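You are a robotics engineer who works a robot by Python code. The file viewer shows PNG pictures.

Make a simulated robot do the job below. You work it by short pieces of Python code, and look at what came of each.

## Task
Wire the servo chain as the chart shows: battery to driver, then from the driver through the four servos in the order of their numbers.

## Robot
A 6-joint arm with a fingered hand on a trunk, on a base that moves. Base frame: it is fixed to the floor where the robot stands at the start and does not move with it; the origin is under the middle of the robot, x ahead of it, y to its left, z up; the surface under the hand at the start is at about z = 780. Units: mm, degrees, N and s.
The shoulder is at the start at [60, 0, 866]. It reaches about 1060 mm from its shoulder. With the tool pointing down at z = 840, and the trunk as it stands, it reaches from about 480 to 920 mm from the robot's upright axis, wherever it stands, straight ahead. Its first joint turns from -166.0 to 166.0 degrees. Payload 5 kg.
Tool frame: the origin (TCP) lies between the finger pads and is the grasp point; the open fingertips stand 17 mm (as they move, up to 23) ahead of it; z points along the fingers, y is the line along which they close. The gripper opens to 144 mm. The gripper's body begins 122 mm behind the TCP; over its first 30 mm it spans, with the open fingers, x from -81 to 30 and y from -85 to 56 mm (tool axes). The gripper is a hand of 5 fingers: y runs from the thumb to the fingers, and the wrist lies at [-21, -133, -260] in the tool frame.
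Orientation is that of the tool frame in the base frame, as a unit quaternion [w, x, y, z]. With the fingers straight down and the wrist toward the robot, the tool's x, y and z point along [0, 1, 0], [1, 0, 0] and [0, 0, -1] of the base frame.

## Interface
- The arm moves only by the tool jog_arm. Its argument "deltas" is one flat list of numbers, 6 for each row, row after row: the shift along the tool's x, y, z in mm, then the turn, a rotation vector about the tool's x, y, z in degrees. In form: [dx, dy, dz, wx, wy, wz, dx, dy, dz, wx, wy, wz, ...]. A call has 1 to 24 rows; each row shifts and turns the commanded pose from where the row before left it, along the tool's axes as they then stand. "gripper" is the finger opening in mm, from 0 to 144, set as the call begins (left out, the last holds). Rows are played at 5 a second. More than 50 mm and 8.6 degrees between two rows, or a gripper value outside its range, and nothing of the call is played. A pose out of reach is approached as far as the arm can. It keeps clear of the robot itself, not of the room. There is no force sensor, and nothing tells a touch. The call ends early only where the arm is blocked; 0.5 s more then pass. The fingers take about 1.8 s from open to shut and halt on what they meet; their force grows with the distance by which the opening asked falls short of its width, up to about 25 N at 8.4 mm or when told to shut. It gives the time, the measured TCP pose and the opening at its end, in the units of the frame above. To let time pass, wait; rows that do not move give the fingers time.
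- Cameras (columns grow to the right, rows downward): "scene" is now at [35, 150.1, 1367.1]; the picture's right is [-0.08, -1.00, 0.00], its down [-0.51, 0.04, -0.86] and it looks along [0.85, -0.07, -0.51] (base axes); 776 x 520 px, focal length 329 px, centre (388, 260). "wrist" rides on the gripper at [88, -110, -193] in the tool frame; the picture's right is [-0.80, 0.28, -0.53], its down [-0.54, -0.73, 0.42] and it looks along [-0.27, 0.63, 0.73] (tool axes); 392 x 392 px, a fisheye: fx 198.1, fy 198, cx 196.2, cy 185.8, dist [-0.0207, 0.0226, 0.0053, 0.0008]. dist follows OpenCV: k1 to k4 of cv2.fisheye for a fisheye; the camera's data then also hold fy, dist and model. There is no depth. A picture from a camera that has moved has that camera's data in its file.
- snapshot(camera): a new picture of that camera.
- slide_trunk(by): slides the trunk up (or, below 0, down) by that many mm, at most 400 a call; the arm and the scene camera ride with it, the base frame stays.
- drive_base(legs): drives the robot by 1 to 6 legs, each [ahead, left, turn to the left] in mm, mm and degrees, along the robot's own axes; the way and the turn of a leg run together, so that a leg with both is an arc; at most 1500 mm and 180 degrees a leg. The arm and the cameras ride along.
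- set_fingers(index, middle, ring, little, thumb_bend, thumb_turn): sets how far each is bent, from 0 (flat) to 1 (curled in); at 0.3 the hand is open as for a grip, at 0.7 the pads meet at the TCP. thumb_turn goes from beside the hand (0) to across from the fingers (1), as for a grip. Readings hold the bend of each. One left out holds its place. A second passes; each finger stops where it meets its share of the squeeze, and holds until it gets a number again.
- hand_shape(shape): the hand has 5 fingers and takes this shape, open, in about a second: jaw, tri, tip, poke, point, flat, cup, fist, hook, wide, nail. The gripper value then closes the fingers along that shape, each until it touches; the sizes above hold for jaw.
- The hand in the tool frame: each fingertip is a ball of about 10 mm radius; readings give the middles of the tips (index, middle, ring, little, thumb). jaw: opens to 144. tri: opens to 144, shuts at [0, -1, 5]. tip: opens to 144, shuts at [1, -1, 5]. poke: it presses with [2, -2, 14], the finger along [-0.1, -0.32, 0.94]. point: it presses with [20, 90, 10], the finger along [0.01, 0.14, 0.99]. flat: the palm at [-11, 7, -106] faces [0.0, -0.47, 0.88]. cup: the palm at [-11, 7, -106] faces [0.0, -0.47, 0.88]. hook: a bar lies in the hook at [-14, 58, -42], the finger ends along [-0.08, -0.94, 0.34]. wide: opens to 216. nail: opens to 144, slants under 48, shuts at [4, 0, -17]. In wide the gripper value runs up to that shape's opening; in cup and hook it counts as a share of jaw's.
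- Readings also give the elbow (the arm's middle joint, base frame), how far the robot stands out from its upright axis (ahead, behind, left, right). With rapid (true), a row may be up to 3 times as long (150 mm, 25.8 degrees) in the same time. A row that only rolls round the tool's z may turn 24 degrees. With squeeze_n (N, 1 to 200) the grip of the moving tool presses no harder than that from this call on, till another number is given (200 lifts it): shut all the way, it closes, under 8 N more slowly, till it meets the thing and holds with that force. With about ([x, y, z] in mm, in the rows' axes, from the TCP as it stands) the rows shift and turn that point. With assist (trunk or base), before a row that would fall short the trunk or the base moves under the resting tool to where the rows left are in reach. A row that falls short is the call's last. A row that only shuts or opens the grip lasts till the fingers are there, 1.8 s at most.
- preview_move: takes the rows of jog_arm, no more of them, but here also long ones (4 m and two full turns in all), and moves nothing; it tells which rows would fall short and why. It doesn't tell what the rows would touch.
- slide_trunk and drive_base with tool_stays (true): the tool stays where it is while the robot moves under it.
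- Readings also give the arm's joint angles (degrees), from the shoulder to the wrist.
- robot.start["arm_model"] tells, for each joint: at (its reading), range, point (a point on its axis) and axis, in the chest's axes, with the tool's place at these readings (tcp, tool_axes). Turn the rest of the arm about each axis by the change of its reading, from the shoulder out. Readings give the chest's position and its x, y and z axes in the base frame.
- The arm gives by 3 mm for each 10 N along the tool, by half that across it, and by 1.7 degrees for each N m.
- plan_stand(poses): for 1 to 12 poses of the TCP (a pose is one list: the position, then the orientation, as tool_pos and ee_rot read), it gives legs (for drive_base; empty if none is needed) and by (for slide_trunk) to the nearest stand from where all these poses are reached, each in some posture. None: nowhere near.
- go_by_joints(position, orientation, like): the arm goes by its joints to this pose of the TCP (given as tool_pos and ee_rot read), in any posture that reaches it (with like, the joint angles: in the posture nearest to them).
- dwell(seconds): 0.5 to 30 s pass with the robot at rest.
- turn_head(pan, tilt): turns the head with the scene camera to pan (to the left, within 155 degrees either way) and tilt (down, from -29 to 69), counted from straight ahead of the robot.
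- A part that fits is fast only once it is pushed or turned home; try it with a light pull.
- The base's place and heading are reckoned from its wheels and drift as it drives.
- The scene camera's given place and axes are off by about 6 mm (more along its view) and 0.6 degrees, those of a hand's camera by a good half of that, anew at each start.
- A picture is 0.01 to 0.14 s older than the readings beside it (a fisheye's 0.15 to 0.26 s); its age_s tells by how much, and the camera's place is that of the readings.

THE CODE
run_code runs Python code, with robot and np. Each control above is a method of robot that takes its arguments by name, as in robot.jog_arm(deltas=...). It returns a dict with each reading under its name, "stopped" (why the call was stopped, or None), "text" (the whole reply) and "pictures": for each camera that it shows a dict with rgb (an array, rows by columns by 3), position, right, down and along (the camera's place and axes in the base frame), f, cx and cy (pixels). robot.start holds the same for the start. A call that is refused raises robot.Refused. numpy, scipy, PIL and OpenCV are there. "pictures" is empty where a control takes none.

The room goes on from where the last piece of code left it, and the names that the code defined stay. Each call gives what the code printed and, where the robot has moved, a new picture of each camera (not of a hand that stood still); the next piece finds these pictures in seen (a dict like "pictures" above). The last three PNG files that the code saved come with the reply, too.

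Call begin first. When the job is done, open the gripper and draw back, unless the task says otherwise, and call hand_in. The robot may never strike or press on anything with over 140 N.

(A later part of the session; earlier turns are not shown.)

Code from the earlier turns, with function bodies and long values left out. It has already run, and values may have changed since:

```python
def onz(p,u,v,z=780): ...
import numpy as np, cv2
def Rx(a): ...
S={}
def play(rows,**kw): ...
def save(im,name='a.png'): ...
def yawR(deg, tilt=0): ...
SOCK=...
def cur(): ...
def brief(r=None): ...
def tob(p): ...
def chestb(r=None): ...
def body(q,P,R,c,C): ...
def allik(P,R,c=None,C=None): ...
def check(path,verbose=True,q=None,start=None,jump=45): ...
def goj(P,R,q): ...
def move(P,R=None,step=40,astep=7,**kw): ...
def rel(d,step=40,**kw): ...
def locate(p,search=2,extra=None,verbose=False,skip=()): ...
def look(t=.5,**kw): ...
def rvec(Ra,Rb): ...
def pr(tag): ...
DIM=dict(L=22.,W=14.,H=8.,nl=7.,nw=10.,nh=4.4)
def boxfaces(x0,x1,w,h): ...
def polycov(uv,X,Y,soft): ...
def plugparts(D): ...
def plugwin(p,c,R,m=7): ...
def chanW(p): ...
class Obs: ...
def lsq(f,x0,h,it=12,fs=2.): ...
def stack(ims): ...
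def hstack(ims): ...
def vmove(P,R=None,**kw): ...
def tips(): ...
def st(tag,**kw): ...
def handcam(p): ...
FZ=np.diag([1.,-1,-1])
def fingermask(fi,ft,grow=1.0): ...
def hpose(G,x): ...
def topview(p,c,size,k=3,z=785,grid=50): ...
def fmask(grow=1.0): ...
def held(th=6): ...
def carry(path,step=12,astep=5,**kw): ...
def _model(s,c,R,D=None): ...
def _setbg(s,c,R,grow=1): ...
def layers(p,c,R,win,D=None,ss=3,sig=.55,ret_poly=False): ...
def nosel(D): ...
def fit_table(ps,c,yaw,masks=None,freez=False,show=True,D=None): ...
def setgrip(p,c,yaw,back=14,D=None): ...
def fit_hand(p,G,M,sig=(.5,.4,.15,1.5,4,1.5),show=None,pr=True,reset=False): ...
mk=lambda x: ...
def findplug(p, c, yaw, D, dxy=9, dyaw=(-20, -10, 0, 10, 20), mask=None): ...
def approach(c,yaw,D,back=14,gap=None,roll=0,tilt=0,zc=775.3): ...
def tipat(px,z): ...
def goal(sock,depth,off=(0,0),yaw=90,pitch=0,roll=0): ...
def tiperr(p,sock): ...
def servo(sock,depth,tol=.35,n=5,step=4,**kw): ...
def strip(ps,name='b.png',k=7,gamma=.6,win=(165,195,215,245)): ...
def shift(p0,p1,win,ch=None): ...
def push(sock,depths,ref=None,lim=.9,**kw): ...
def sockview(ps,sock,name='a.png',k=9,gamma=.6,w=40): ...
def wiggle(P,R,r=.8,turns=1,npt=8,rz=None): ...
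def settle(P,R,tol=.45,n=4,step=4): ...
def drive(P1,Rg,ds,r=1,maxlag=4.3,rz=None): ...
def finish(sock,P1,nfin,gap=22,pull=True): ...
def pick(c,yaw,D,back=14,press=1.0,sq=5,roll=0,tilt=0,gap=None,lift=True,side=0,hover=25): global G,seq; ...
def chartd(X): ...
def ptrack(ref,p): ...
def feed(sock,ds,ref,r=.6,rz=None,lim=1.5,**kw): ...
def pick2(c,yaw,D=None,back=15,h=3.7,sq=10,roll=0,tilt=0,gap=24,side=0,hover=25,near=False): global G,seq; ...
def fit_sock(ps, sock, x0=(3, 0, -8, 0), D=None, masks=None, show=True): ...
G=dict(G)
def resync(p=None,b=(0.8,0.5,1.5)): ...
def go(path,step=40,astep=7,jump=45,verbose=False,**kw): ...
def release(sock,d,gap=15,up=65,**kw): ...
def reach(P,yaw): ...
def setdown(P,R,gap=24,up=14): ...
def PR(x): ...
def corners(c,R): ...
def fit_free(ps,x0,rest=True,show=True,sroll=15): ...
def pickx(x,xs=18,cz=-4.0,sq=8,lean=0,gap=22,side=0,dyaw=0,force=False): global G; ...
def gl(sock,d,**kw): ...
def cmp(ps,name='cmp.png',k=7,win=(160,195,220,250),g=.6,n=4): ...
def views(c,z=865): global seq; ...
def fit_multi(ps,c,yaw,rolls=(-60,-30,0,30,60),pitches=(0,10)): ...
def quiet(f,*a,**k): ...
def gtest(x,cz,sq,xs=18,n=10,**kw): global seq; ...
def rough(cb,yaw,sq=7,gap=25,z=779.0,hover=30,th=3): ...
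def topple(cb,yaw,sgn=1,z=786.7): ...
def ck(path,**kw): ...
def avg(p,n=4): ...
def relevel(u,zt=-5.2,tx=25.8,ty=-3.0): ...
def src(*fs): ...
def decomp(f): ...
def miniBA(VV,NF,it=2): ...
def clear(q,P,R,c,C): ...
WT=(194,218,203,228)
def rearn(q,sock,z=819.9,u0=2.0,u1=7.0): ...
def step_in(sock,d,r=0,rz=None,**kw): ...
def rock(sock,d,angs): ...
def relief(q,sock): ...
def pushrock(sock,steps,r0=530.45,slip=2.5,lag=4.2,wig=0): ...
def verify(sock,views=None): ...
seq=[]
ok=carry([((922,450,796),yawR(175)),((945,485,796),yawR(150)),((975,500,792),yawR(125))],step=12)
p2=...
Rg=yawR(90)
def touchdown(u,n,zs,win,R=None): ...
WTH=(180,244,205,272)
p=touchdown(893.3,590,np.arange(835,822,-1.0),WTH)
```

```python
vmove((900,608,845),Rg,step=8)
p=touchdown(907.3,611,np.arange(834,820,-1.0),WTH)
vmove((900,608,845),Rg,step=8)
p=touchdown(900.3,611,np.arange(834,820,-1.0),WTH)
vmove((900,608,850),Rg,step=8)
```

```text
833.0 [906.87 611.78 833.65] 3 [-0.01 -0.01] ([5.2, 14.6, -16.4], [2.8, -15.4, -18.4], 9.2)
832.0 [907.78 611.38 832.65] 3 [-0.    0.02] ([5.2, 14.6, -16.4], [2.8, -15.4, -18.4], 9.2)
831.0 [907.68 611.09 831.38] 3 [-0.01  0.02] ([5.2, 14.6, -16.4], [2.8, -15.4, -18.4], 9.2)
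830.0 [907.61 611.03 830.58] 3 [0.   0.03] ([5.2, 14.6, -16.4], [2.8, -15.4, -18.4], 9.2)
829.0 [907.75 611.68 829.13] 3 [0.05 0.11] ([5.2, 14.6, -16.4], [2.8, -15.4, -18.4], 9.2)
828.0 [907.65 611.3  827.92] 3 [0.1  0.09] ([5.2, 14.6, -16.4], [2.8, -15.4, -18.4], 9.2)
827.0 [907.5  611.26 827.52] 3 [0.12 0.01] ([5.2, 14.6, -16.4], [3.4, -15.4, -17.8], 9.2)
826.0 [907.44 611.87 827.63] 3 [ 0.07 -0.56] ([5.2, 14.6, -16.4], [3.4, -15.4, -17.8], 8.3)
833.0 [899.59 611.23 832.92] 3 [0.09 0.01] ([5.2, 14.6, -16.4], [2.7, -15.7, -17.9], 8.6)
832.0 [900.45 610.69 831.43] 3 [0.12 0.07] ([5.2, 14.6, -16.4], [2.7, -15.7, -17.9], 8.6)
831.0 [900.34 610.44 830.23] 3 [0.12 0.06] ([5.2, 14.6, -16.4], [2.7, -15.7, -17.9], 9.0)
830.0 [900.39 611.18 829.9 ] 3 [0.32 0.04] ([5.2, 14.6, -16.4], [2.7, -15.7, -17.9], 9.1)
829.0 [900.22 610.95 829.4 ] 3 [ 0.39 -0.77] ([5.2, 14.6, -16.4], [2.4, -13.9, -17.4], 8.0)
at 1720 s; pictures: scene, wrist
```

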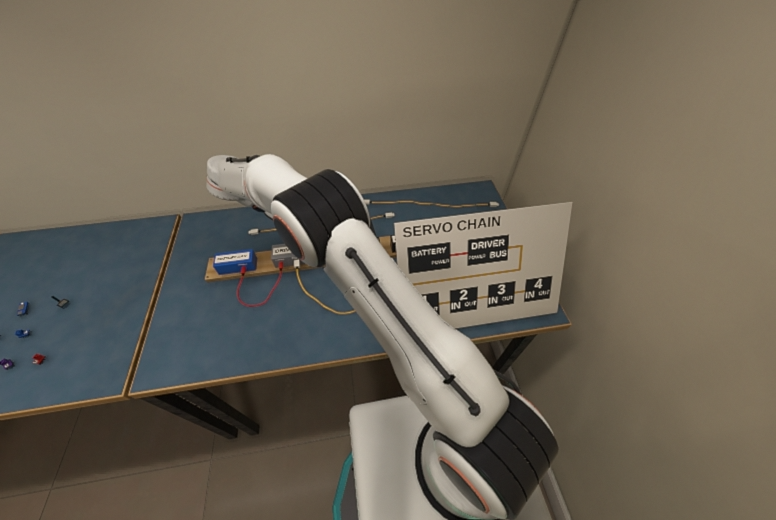

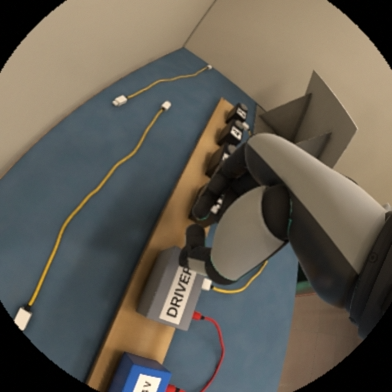

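```python
seq=[]
go([(np.array((930,560,880))-S['bias'],yawR(100))],step=20,gripper=20)
ps=[]
for P,yw in [((985,500,835),110),((985,505,830),150),((972,494,812),122)]:
    go([(np.array(P)-S['bias'],yawR(yw))],step=20); ps.append(st('v'))
S['bias']=ps[-1]['Pv']-S['cmd'][0]
xB=fit_free(ps,(961.5,507,783.2,122,3,0))
```

```text
v [985.97 499.92 835.19] [ 0.07  0.27 -0.03] ([4.0, 20.3, -16.1], [2.9, -22.4, -17.0], 18.8)
v [986.68 505.53 830.13] [ 0.26 -0.17  0.31] ([4.0, 20.3, -16.1], [2.9, -22.4, -17.0], 18.8)
v [972.04 494.52 811.73] [ 0.32 -0.01  0.29] ([4.0, 20.3, -16.1], [2.9, -22.4, -17.0], 18.8)
free [9.6157e+02 5.0684e+02 7.8308e+02 1.2169e+02 1.0370e+01 9.4000e-01] zmin 779.04
at 1727 s; pictures: scene, wrist, f.png
```

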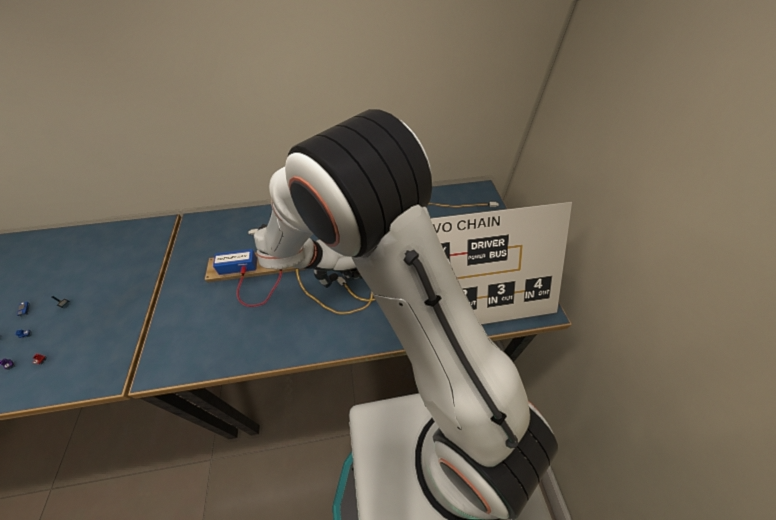

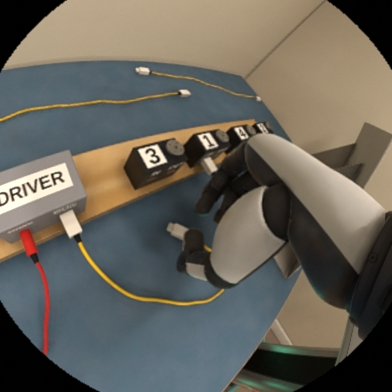

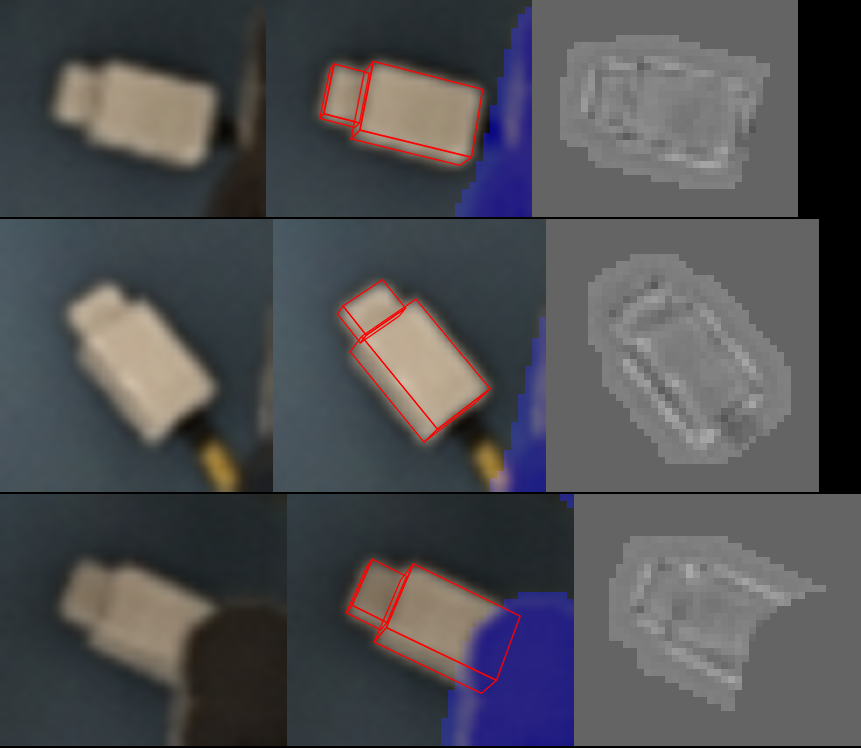

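```python
def pickr(x,xs=18,cz=-6.2,roll=9,sq=7,gap=15,side=0,lift=14,hover=25):
    global G
    c,Rp=PR(x)
    R=yawR(x[3],-x[4])@Rx(roll)
    P=c-R@np.array([xs,-1.2+side,cz])
    h=(gap+7.4)/2
    low=min((P+R@np.array([a,-1.2+b,-3.8]))[2] for a in(-6,14) for b in(-h,h)); print('blade low corner z %.1f'%low)
    if not go([(P+(0,0,hover)-S['bias'],R)],step=15,gripper=gap): return False
    p=st('hov'); S['bias']=p['Pv']-S['cmd'][0]
    if not check([(P-S['bias'],R)],False): print('no reach'); return False
    vmove(P+(0,0,7),step=6); p=st('pre'); S['bias']=p['Pv']-S['cmd'][0]
    p=settle(P+(0,0,1.5),R,tol=0.45,n=4,step=2)
    vmove(P,R,step=2); p=look(); seq.append(p); print('down',(p['Pv']-P).round(2))
    play([[0]*6],gripper=0,squeeze_n=sq); p=st('shut')
    cc=p['Rv'].T@(c-p['Pv']); Rr=p['Rv'].T@Rp
    G=dict(c=cc,R=Rr,D=DIM,K=cc-Rr[:,0]*(xs-4),x=np.zeros(6),M=fmask(1.8))
    print('grip',cc.round(2),'tip0',(cc+7*Rr[:,0]).round(2)); G['tip0']=cc+7*Rr[:,0]; G['R0']=Rr.copy()
    fit_hand(p,G,G['M'])
    rel((0,0,4),step=2); rel((0,0,lift-4),step=4); p=st('up'); fit_hand(p,G,G['M']); G['px0']=G['px'].copy()
    return held(3)
src(PR)
for rl in (9,):
    G0_=dict(T=np.array([25,-1.2,-6.2]),R=Rx(-rl)@FZ); Gs=G; G=G0_
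    print(goal('1O',7), ck([(goal('1O',-4)[0]+(0,0,40),goal('1O',-4)[1]),goal('1O',-4),goal('1O',9)])); G=Gs
seq=[]
xB[5]=0
ok=pickr(xB)
SH=[]
for i in range(2):
    robot.dwell(seconds=4); q=avg(st('w'),4); fit_hand(q,G,G['M'],sig=(0.6,0.6,0.6,8,8,8),show=SH,reset=True)
save(stack(SH),'a.png'); cmp(seq,'b.png',k=6,n=4)
```

```text
def PR (x) :
    return (np.array(x[None:3]),((Rz(x[3])@Ry(x[4]))@Rx(x[5])))
(array([1076.26533233,  550.        ,  809.63861093]), array([[ 2.22044605e-16,  9.87688341e-01, -1.56434465e-01],
       [ 1.00000000e+00, -2.19310867e-16,  3.47354290e-17],
       [ 0.00000000e+00, -1.56434465e-01, -9.87688341e-01]])) (True, ['[1076.  539.  850.] q [-17.  32. 102. -51.  70. 108.] err 0.0 jump 5', '  [1076.  539.  810.] q [-17.  36. 102. -51.  65. 112.] err 0.0 jump 4', '  [1076.  552.  810.] q [-17.  37. 100. -51.  66. 111.] err 0.0 jump 3', "  {'table': (52, 'knuckles'), 'board': (7, 'knuckles'), 'wall': (191, 'cam'), 'rwall': (329, 'upper'), 'chart': (11, 'knuckles')} True"])
blade low corner z 779.7
hov [971.56 491.22 805.72] [0.11 0.32 0.07] ([4.1, 17.8, -16.2], [3.4, -18.5, -17.2], 15.4)
pre [972.43 491.04 787.45] [0.03 0.28 0.06] ([4.1, 17.8, -16.2], [3.4, -18.5, -17.2], 15.4)
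down [-0.44 -0.1   0.56]
shut [971.24 490.84 780.87] [0.08 0.26 0.05] ([5.1, 14.1, -15.3], [2.7, -15.6, -17.7], 8.9)
grip [18.01 -0.67 -5.44] tip0 [25.01 -0.66 -5.42]
  hand [ 0.75  0.19 -0.01 -1.17 -4.76 -0.66] tip [25.69 -0.9  -7.13] px [180.4  215.33] [185.25 218.59] rms 3.3 con 70
up [971.3  491.26 793.55] [0.04 0.26 0.05] ([5.1, 14.1, -15.3], [2.7, -15.6, -17.7], 9.0)
  hand [ 1.26  0.49  0.02 -3.38 -2.67 -0.28] tip [26.26 -1.22 -6.34] px [179.56 215.53] [184.53 218.71] rms 4.5 con 77
w [971.25 491.23 793.63] [0.04 0.28 0.05] ([4.3, 13.8, -14.7], [2.7, -15.6, -17.7], 7.8)
  hand [ 1.52  0.2   0.27  1.23 -5.05  1.07] tip [26.45 -1.55 -7.42] px [179.76 215.39] [184.69 218.51] rms 4.1 con 71
w [971.25 491.22 793.63] [0.04 0.29 0.05] ([4.0, 14.7, -15.9], [2.7, -15.6, -17.7], 8.1)
  hand [ 0.99  0.72  0.3  -1.73 -0.11  0.82] tip [26.01 -1.71 -5.58] px [179.28 216.2 ] [184.41 219.23] rms 4.3 con 73
at 1746 s; pictures: scene, wrist, a.png, b.png
```

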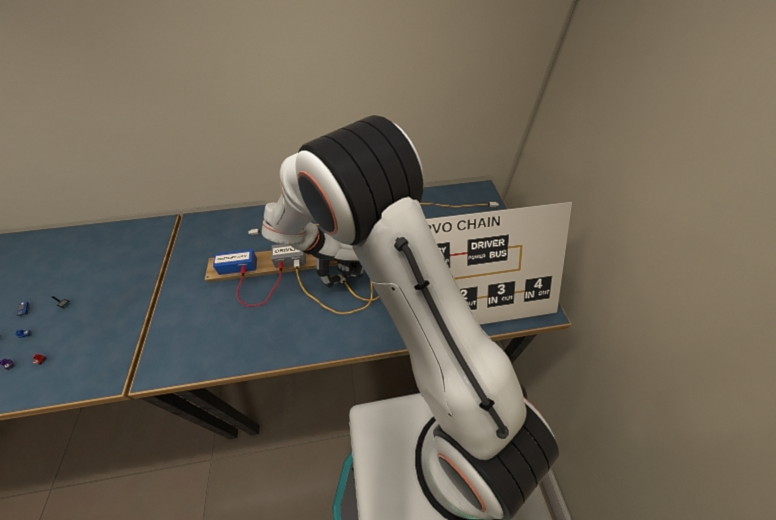

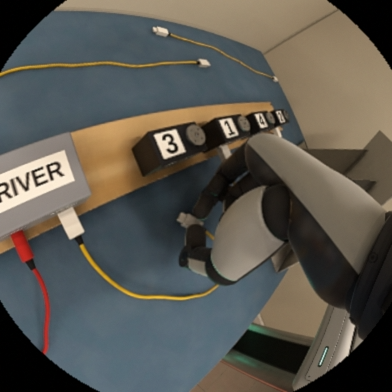

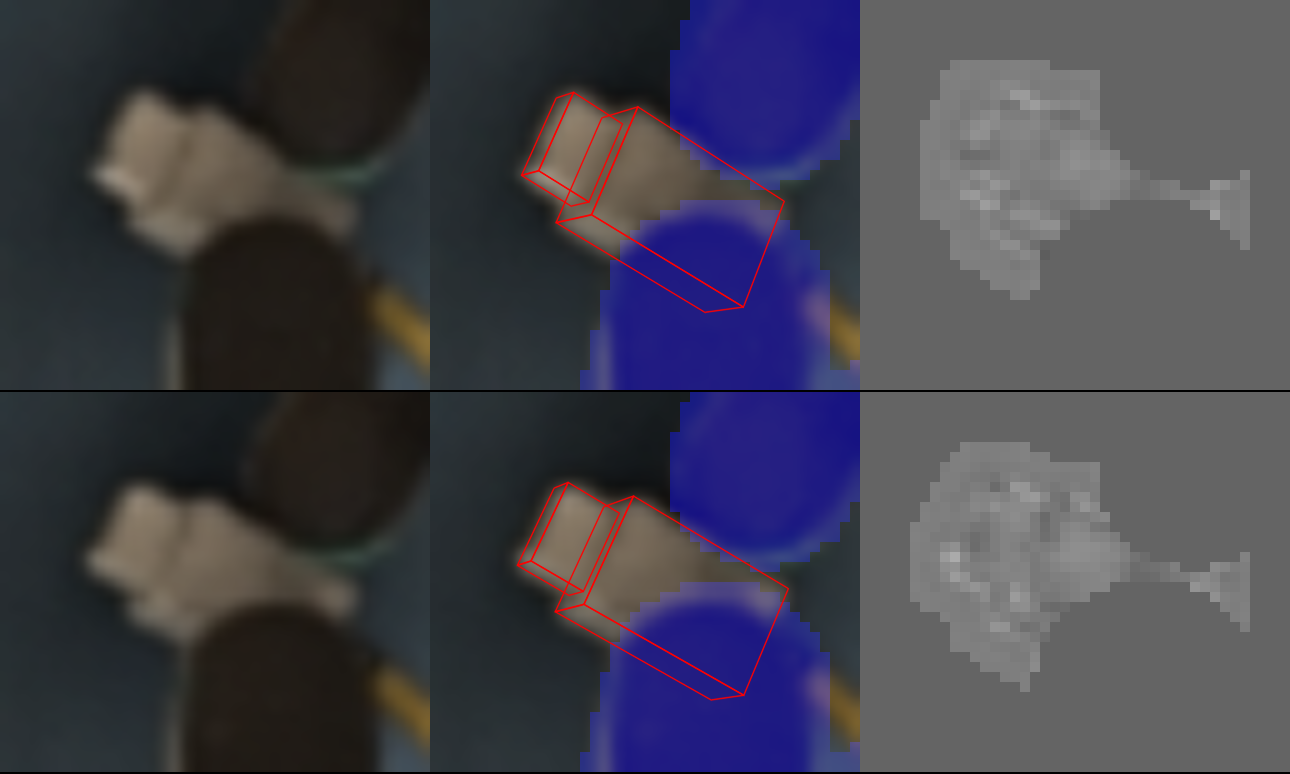

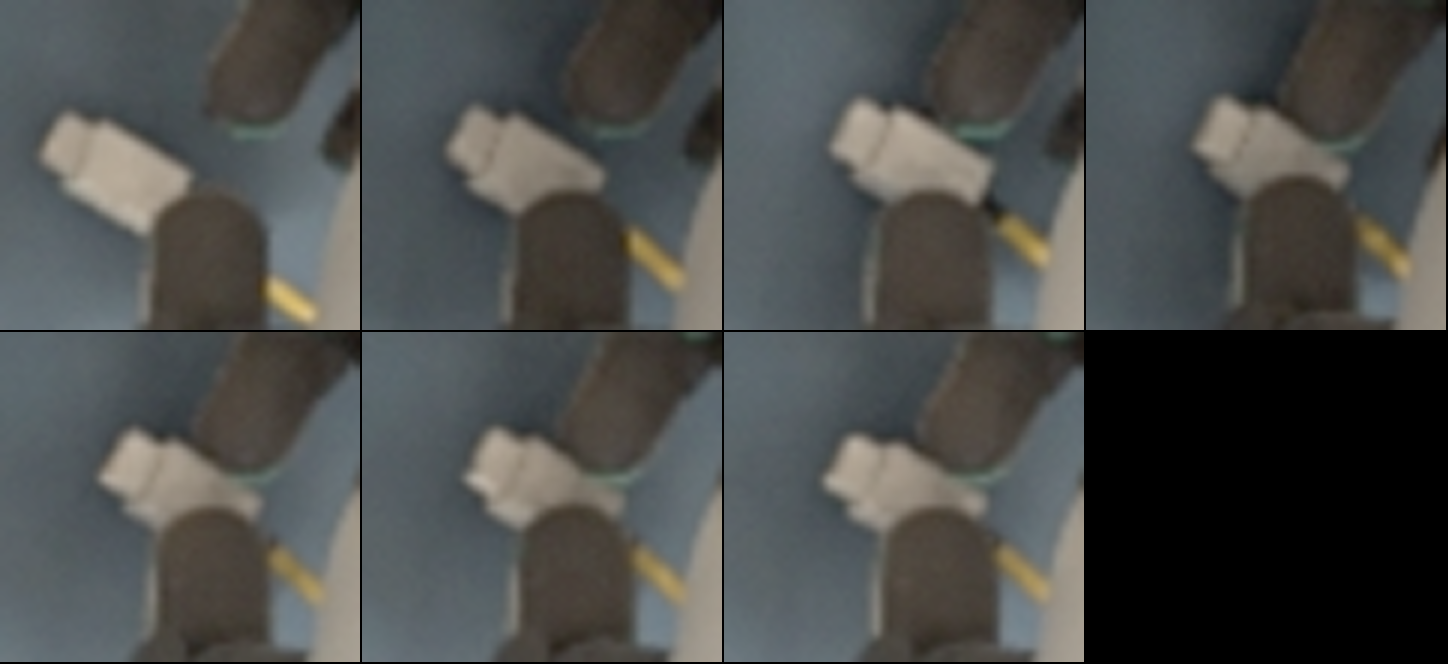

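```python
WN=(182,212,191,221)
def touchcal(sock,du,px,z0,hs=(1.8,1.1,0.5,0,-0.5,-1.0,-1.5),thr=0.35):
    zt=840-SOCK[sock][2]
    G['T']=tipat(px,z0)
    P,R=goal(sock,2.6,off=(du,zt+3)); vmove(P,R,step=5); r0=look(); seq.append(r0); S['bias']=r0['Pv']-S['cmd'][0]
    for h in hs:
        P,R=goal(sock,2.6,off=(du,zt+h)); vmove(P,R,step=2); p=look(); seq.append(p)
        sn=shift(r0,p,WN); e=tiperr(p,sock)
        print(h,'h meas %.2f depth %.2f'%(e[2]-zt,e[1]),p['nf'],'nose',sn.round(2),'tail',shift(r0,p,WT).round(2),S['r']['finger_gap'])
        up=(0.47*sn[0]-0.37*sn[1])/0.36
        if up>thr/0.6: break
    rel((0,0,4),step=4); q=look(); seq.append(q); s2=shift(r0,q,WN); up2=(0.47*s2[0]-0.37*s2[1])/0.36
    dz=-(e[2]-zt)-1.15*up+1.15*up2
    print('after',s2.round(2),'tip is higher than assumed by %.2f'%dz)
    return dz,r0,s2
Gfit=dict(G); RN=Rx(-9)@FZ
def handfit(q,**kw):
    fit_hand(q,Gfit,Gfit['M'],**kw); return Gfit['px']
G=dict(G); G['R']=RN; G['T']=tipat(Gfit['px'],-5.0); print(G['T'])
seq=[]
P,R=goal('1O',-4,off=(-11,29))
ok=carry([((985,500,825),yawR(112,-5)@Rx(9)),((1030,525,842),yawR(97)@Rx(9)),(P,R)],step=14)
if ok:
    p=st('over'); S['bias']=p['Pv']-S['cmd'][0]; SH=[]
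    px=handfit(p,sig=(0.6,0.6,0.6,8,8,8),show=SH,reset=True)
    save(stack(SH),'a.png'); cmp(seq,'b.png',k=8)
```

```text
[25.81769863 -1.38263793 -5.        ]
over [1066.25  537.81  838.67] [ 0.01 -0.09  0.42] ([4.0, 14.7, -15.9], [2.7, -15.6, -17.7], 8.1)
  hand [  1.97   1.41   5.25 -10.09   6.29   3.68] tip [26.83 -3.62 -7.81] px [179.02 216.61] [184.59 219.34] rms 6.6 con 39
at 1750 s; pictures: scene, wrist, a.png, b.png
```

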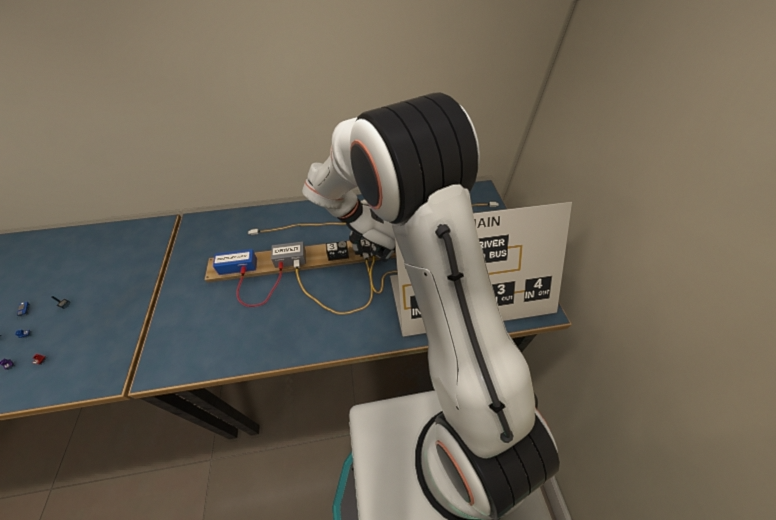

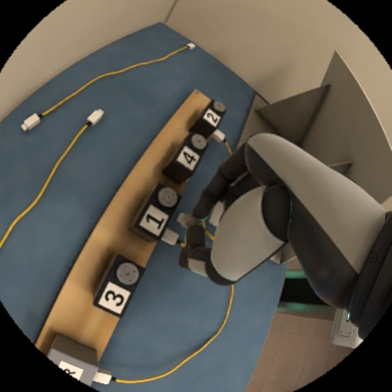

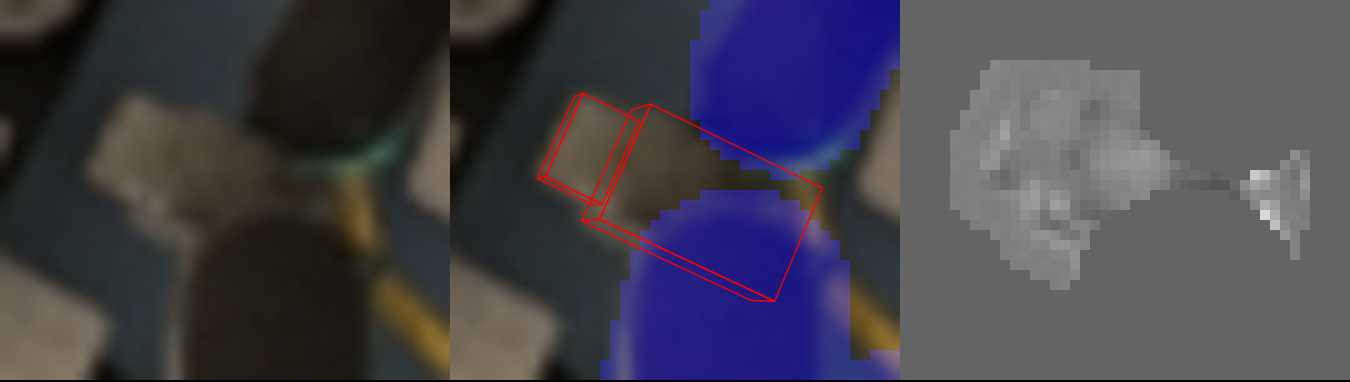

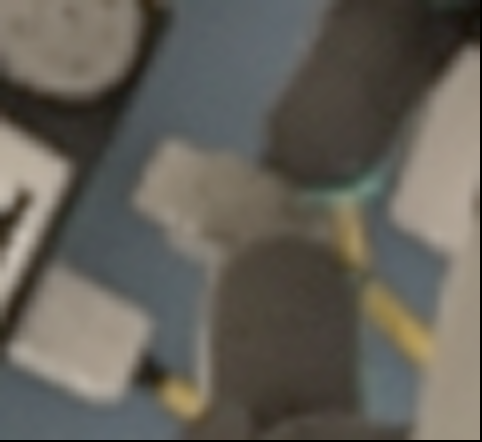

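```python
px=np.array((179.15,216.45))
dz,r0,s2=touchcal('1O',-11,px,-4.7)
cmp(seq,'b.png',k=6,n=4)
```

```text
1.8 h meas 1.76 depth 2.88 4 nose [0.36 0.03] tail [-0.15  0.05] 8.1
1.1 h meas 1.77 depth 2.70 4 nose [ 0.07 -0.46] tail [-0.29  0.18] 8.4
0.5 h meas 0.77 depth 2.42 4 nose [ 0.21 -1.54] tail [-0.2   0.08] 8.5
after [-0.15 -1.53] tip is higher than assumed by -1.33
at 1756 s; pictures: scene, wrist, b.png
```

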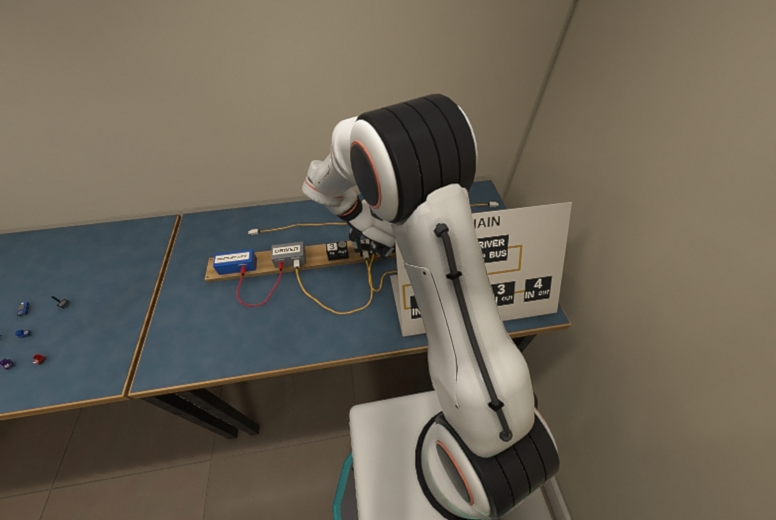

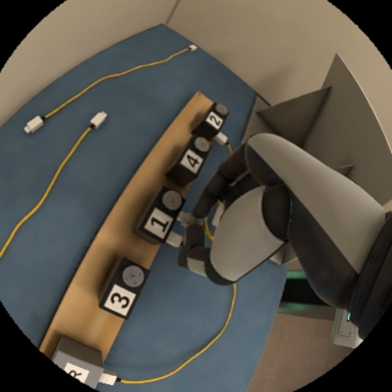

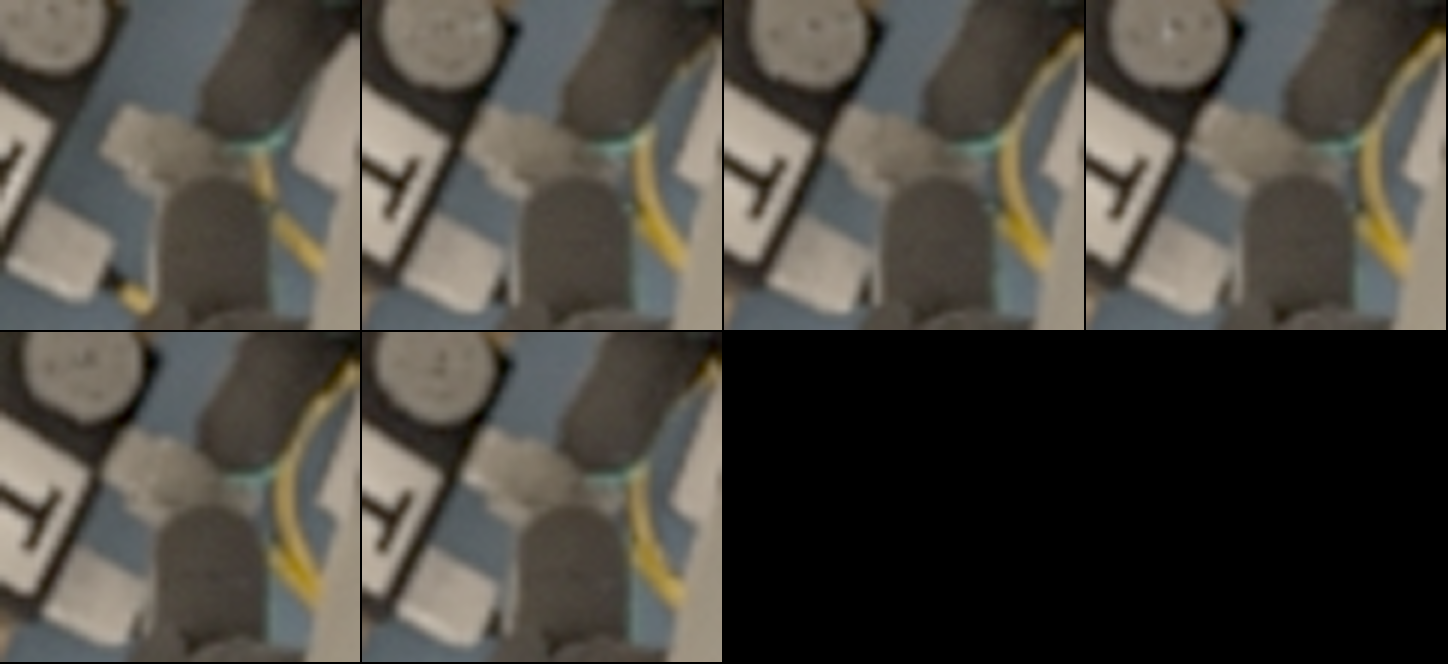

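```python
SH=[]
for q in seq:
    Gfit['x']=np.array([1.3,0.7,0.3,0,0,0.8]); fit_hand(q,Gfit,Gfit['M'],sig=(1,0.5,0.4,2,6,2),show=SH)
save(stack([hstack([SH[i][:,:860],SH[i+1][:,:860]]) for i in (0,2,4)]),'a.png')
cmp([seq[0],seq[1],seq[4],seq[5]],'b.png',k=14,win=(170,203,210,233),n=2,g=0.7)
```

```text
hand [ 0.58  0.26  0.48 -1.25  8.92  0.23] tip [25.33 -0.52 -2.62] px [178.92 216.42] [184.3  219.29] rms 7.7 con 38
  hand [ 0.6   0.98 -0.27  3.12  0.7  -1.29] tip [25.61 -1.07 -4.8 ] px [179.44 216.12] [184.5  219.32] rms 7.4 con 34
  hand [ 0.91  0.36 -0.3  -1.46  1.84  1.16] tip [25.91 -1.26 -4.33] px [178.97 216.25] [184.18 219.2 ] rms 8.1 con 29
  hand [ 1.4   0.14  0.02  3.69 -3.93  3.37] tip [26.33 -2.2  -6.68] px [179.35 216.11] [184.41 218.99] rms 7.6 con 30
  hand [ 1.61 -0.   -0.    3.09 -4.18  0.28] tip [26.57 -0.95 -6.91] px [179.64 215.04] [184.57 218.22] rms 7.5 con 37
  hand [ 1.99  0.12  0.45  5.67 -0.28 -0.16] tip [27.   -0.8  -5.95] px [178.97 214.99] [184.06 218.14] rms 7.2 con 35
at 1756 s; pictures: a.png, b.png
```

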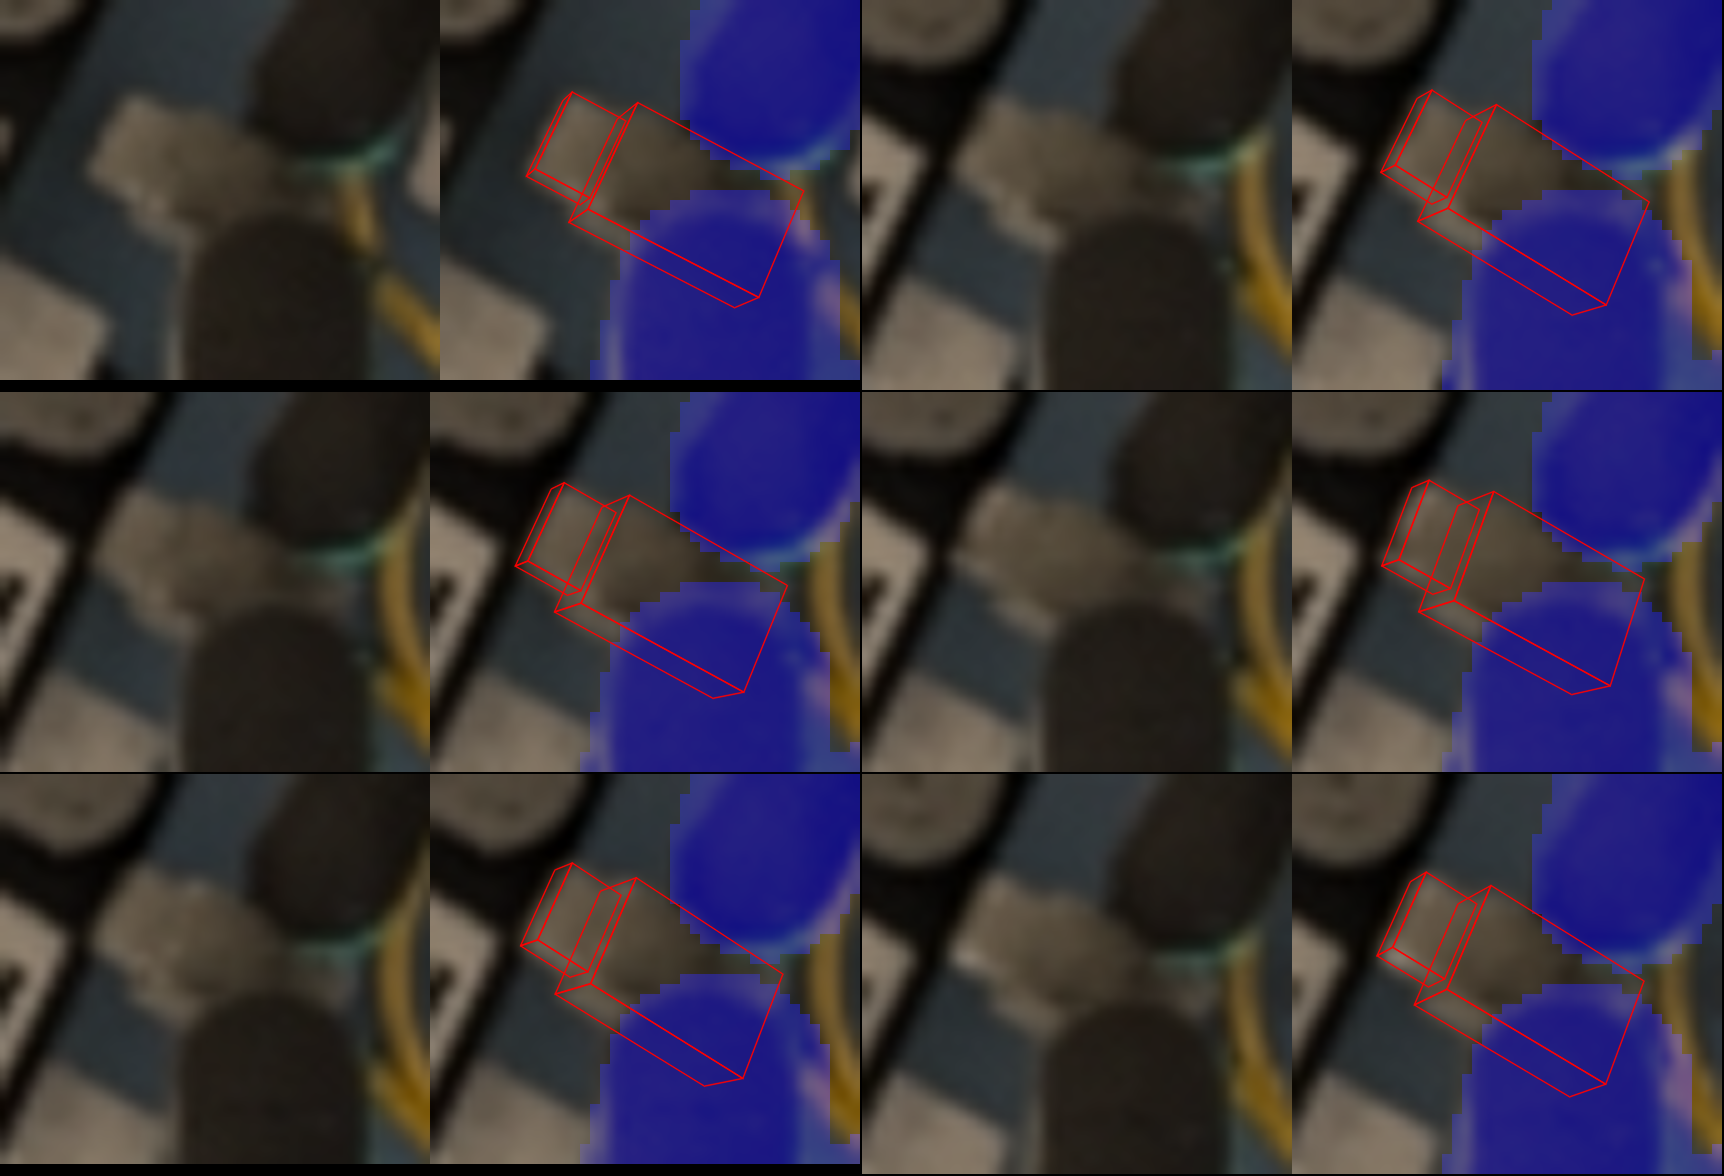

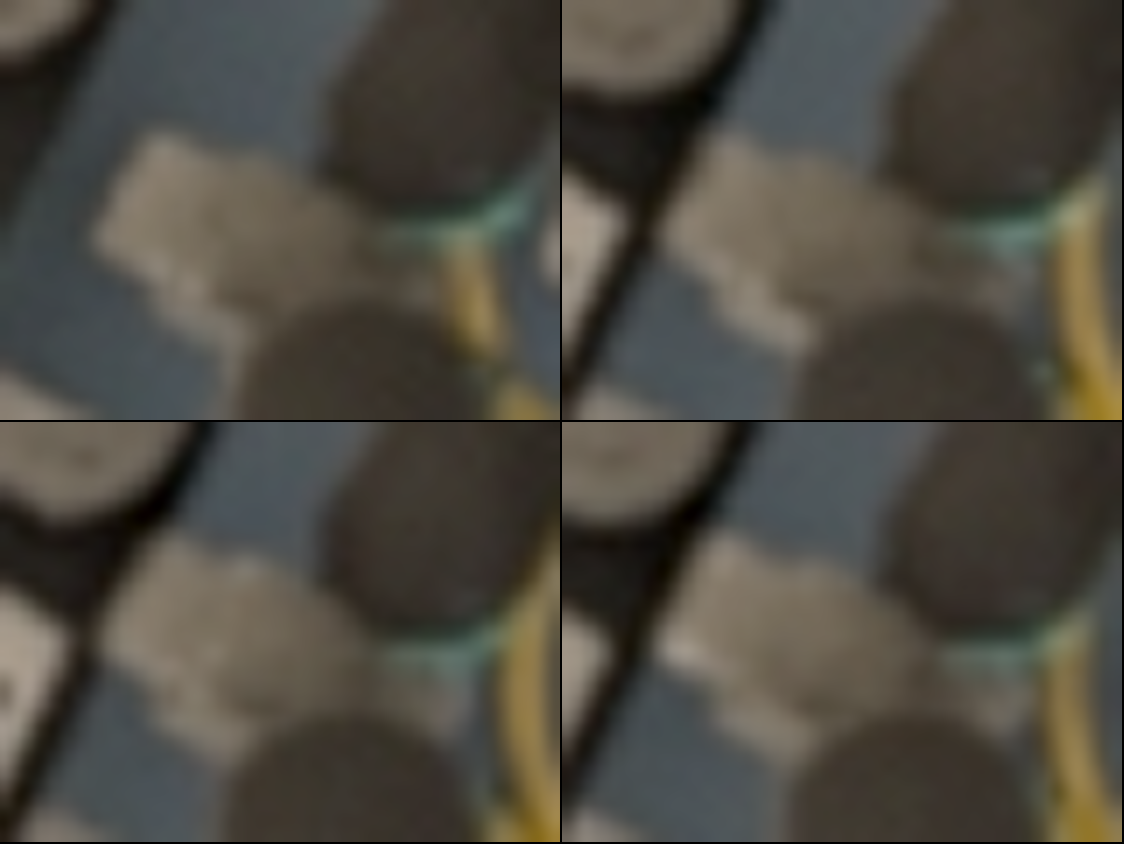

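```python
zt=840-SOCK['1O'][2]; seq=[]; SH=[]
def hfit(q,show=None,x0=(1.3,0.5,0.2,0,0,0.8)):
    Gfit['x']=np.array(x0,float); fit_hand(q,Gfit,Gfit['M'],sig=(1,0.5,0.4,2,6,2),show=show); return Gfit['px'].copy()
for h in (2.6,0.5,-0.3,3.0):
    P,R=goal('1O',2.6,off=(-11,zt+h)); vmove(P,R,step=2); q=avg(look(),4); seq.append(q)
    px=hfit(q,SH); X=onz(q,*px,840); 
    print(h,'h meas %.2f'%(tiperr(q,'1O')[2]-zt),'T if touching',(q['Rv'].T@(X-q['Pv'])).round(2),tips())
cmp(seq,'b.png',k=14,win=(170,203,210,233),n=2,g=0.7)
```

```text
hand [ 1.5   0.28  1.12  3.99  9.56 -4.27] tip [26.15  0.87 -3.21] px [178.97 214.92] [184.19 218.14] rms 10.3 con 36
2.6 h meas 3.00 T if touching [25.81  1.48 -2.15] ([4.4, 13.8, -16.0], [4.3, -16.2, -18.0], 8.5)
  hand [ 1.13  0.14  0.13  3.54  4.68 -0.1 ] tip [26.07 -0.56 -3.83] px [178.86 215.81] [184.12 218.8 ] rms 7.9 con 37
0.5 h meas 1.66 T if touching [25.87 -0.22 -3.24] ([4.4, 13.8, -16.0], [3.6, -15.4, -17.7], 8.3)
  hand [ 0.75  0.19 -0.12  4.35  1.56  0.7 ] tip [25.75 -1.01 -4.67] px [179.3  216.05] [184.48 219.05] rms 7.5 con 37
-0.3 h meas 0.76 T if touching [25.55 -0.67 -4.07] ([4.4, 13.8, -16.0], [3.6, -15.4, -17.7], 8.3)
  hand [1.2  0.28 0.22 2.24 1.72 1.01] tip [26.2  -1.24 -4.9 ] px [179.   215.95] [184.21 218.93] rms 8.3 con 31
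3.0 h meas 3.33 T if touching [25.15  0.61 -1.67] ([4.4, 13.8, -16.0], [3.6, -15.4, -17.7], 8.3)
at 1760 s; pictures: scene, wrist, b.png
```

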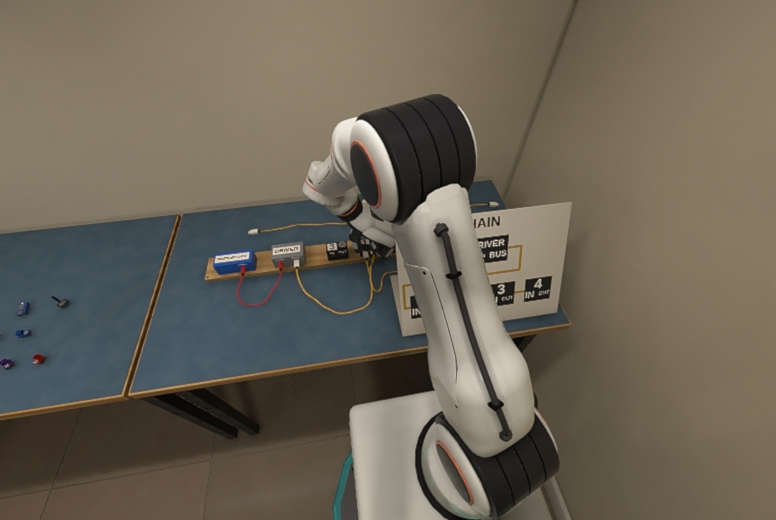

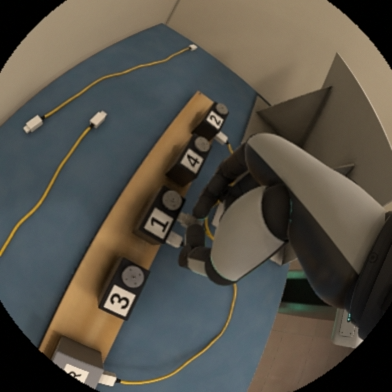

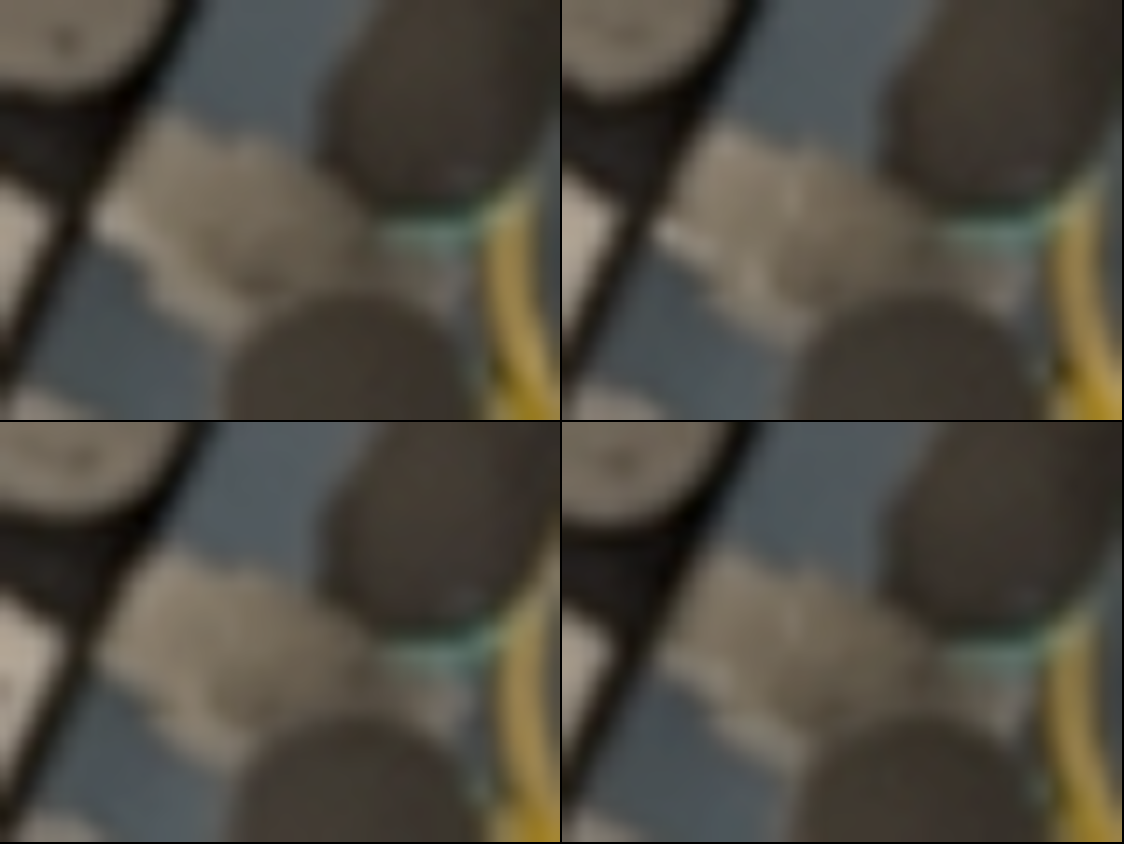

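```python
G['T']=tipat((179.0,215.95),-3.7); print(G['T'])
seq=[]; SH=[]
P,R=goal('1O',-7,off=(-3,26)); vmove(P,R,step=6)
P,R=goal('1O',-7,off=(0,4)); vmove(P,R,step=6)
p=servo('1O',-7,tol=.6,n=3,step=2)
q=avg(p,3); px=hfit(q,SH)
save(stack(SH),'a.png'); cmp([q],'b.png',k=10)
```

```text
[25.8103102  -0.55155771 -3.7       ]
depth -7 tip [ 0.51 -6.56  0.37] rot [ 0.03 -0.06  0.41] tries 0 nf 4 ([4.4, 13.8, -16.0], [3.6, -15.4, -17.7], 8.3)
  hand [ 1.28  0.32  0.41  5.21  7.73 -0.93] tip [26.09 -0.38 -3.  ] px [178.56 215.88] [183.89 218.86] rms 3.9 con 27
at 1763 s; pictures: scene, wrist, a.png, b.png
```

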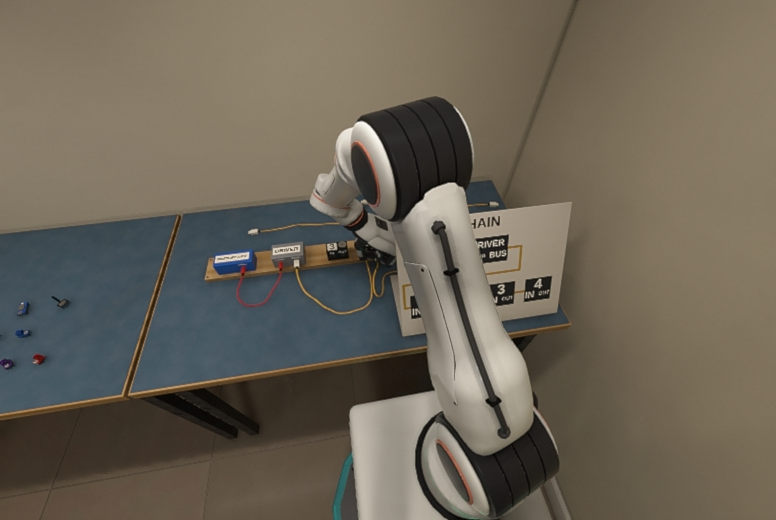

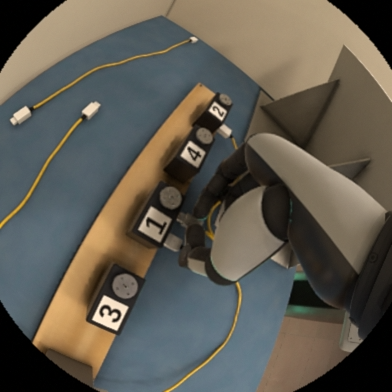

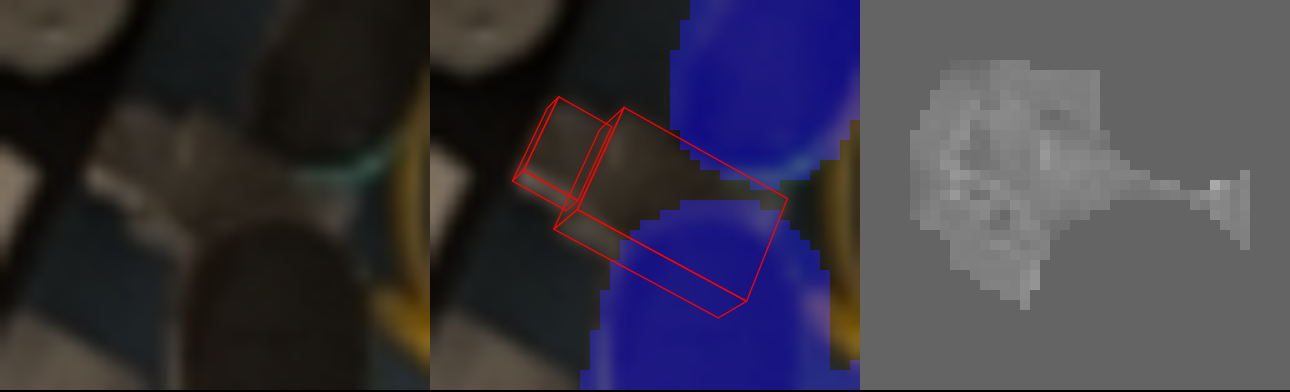

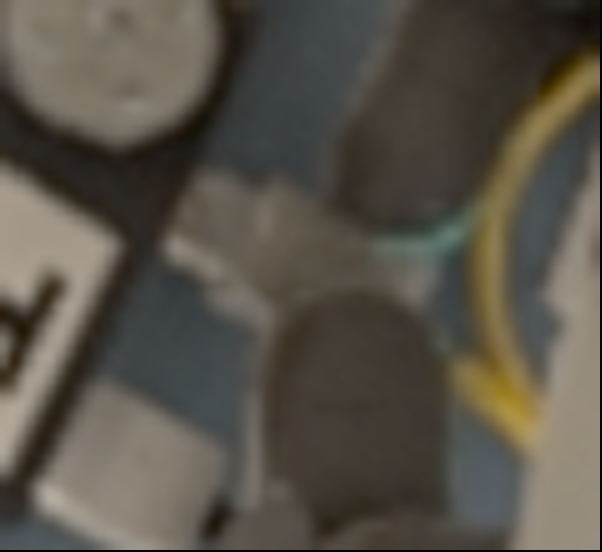

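```python
G['T']=tipat((178.8,215.9),-3.35); print(G['T'])
seq=[]
KW=dict(pitch=-2.5)
p=servo('1O',-3,tol=.4,n=4,step=2,**KW); ref=avg(p,3)
def step_in(sock,d,r=0,rz=None,fb=0.4,**kw):
    P,R=goal(sock,d,**kw); vmove(P,R,step=1,astep=1.5)
    if r: wiggle(P,R,r,rz=rz)
    q=look(); seq.append(q); e=tiperr(q,sock)
    want=P+R@G['T']-SOCK[sock]
    S['bias']=S['bias']+fb*(e-want)*np.array([1,0,1])
    sh=shift(ref,q,WT)
    print(' d',d,'tip',e.round(2),'tail',sh.round(2),'thumb',shift(ref,q,(186,226,204,240)).round(2),'relief %.2f'%relief(q,sock),tips())
    return q,e,sh
for d in (-1.2,0.4,1.4,2.4):
    q,e,sh=step_in('1O',d,**KW)
    if np.hypot(*sh)>1.0 or d-e[1]>1.3: break
cmp(seq,'b.png',k=7,n=3); sockview(seq,'1O',k=7)
```

```text
[25.93864239 -0.431719   -3.35      ]
depth -3 tip [ 0.22 -2.74 -0.14] rot [-0.01  0.31  0.41] tries 1 nf 4 ([4.4, 13.8, -16.0], [3.6, -15.4, -17.7], 8.3)
 d -1.2 tip [-0.28 -1.65 -0.17] tail [0.13 0.05] thumb [ 0.08 -0.  ] relief 527.31 ([4.4, 13.8, -16.0], [3.6, -15.4, -17.7], 8.3)
 d 0.4 tip [ 0.75 -0.51 -0.12] tail [-0.29  0.7 ] thumb [-0.35 -0.03] relief 528.94 ([4.7, 14.5, -15.4], [5.1, -15.8, -17.9], 8.3)
 d 1.4 tip [ 1.03  0.68 -0.  ] tail [-0.13  0.41] thumb [-0.24  0.14] relief 531.06 ([5.3, 13.6, -16.2], [5.1, -15.8, -17.9], 8.1)
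 d 2.4 tip [-0.01  1.42  0.08] tail [-0.56  0.38] thumb [-0.29 -0.08] relief 531.31 ([5.3, 13.6, -16.2], [5.1, -15.8, -17.9], 8.1)
at 1771 s; pictures: scene, wrist, b.png, a.png
```

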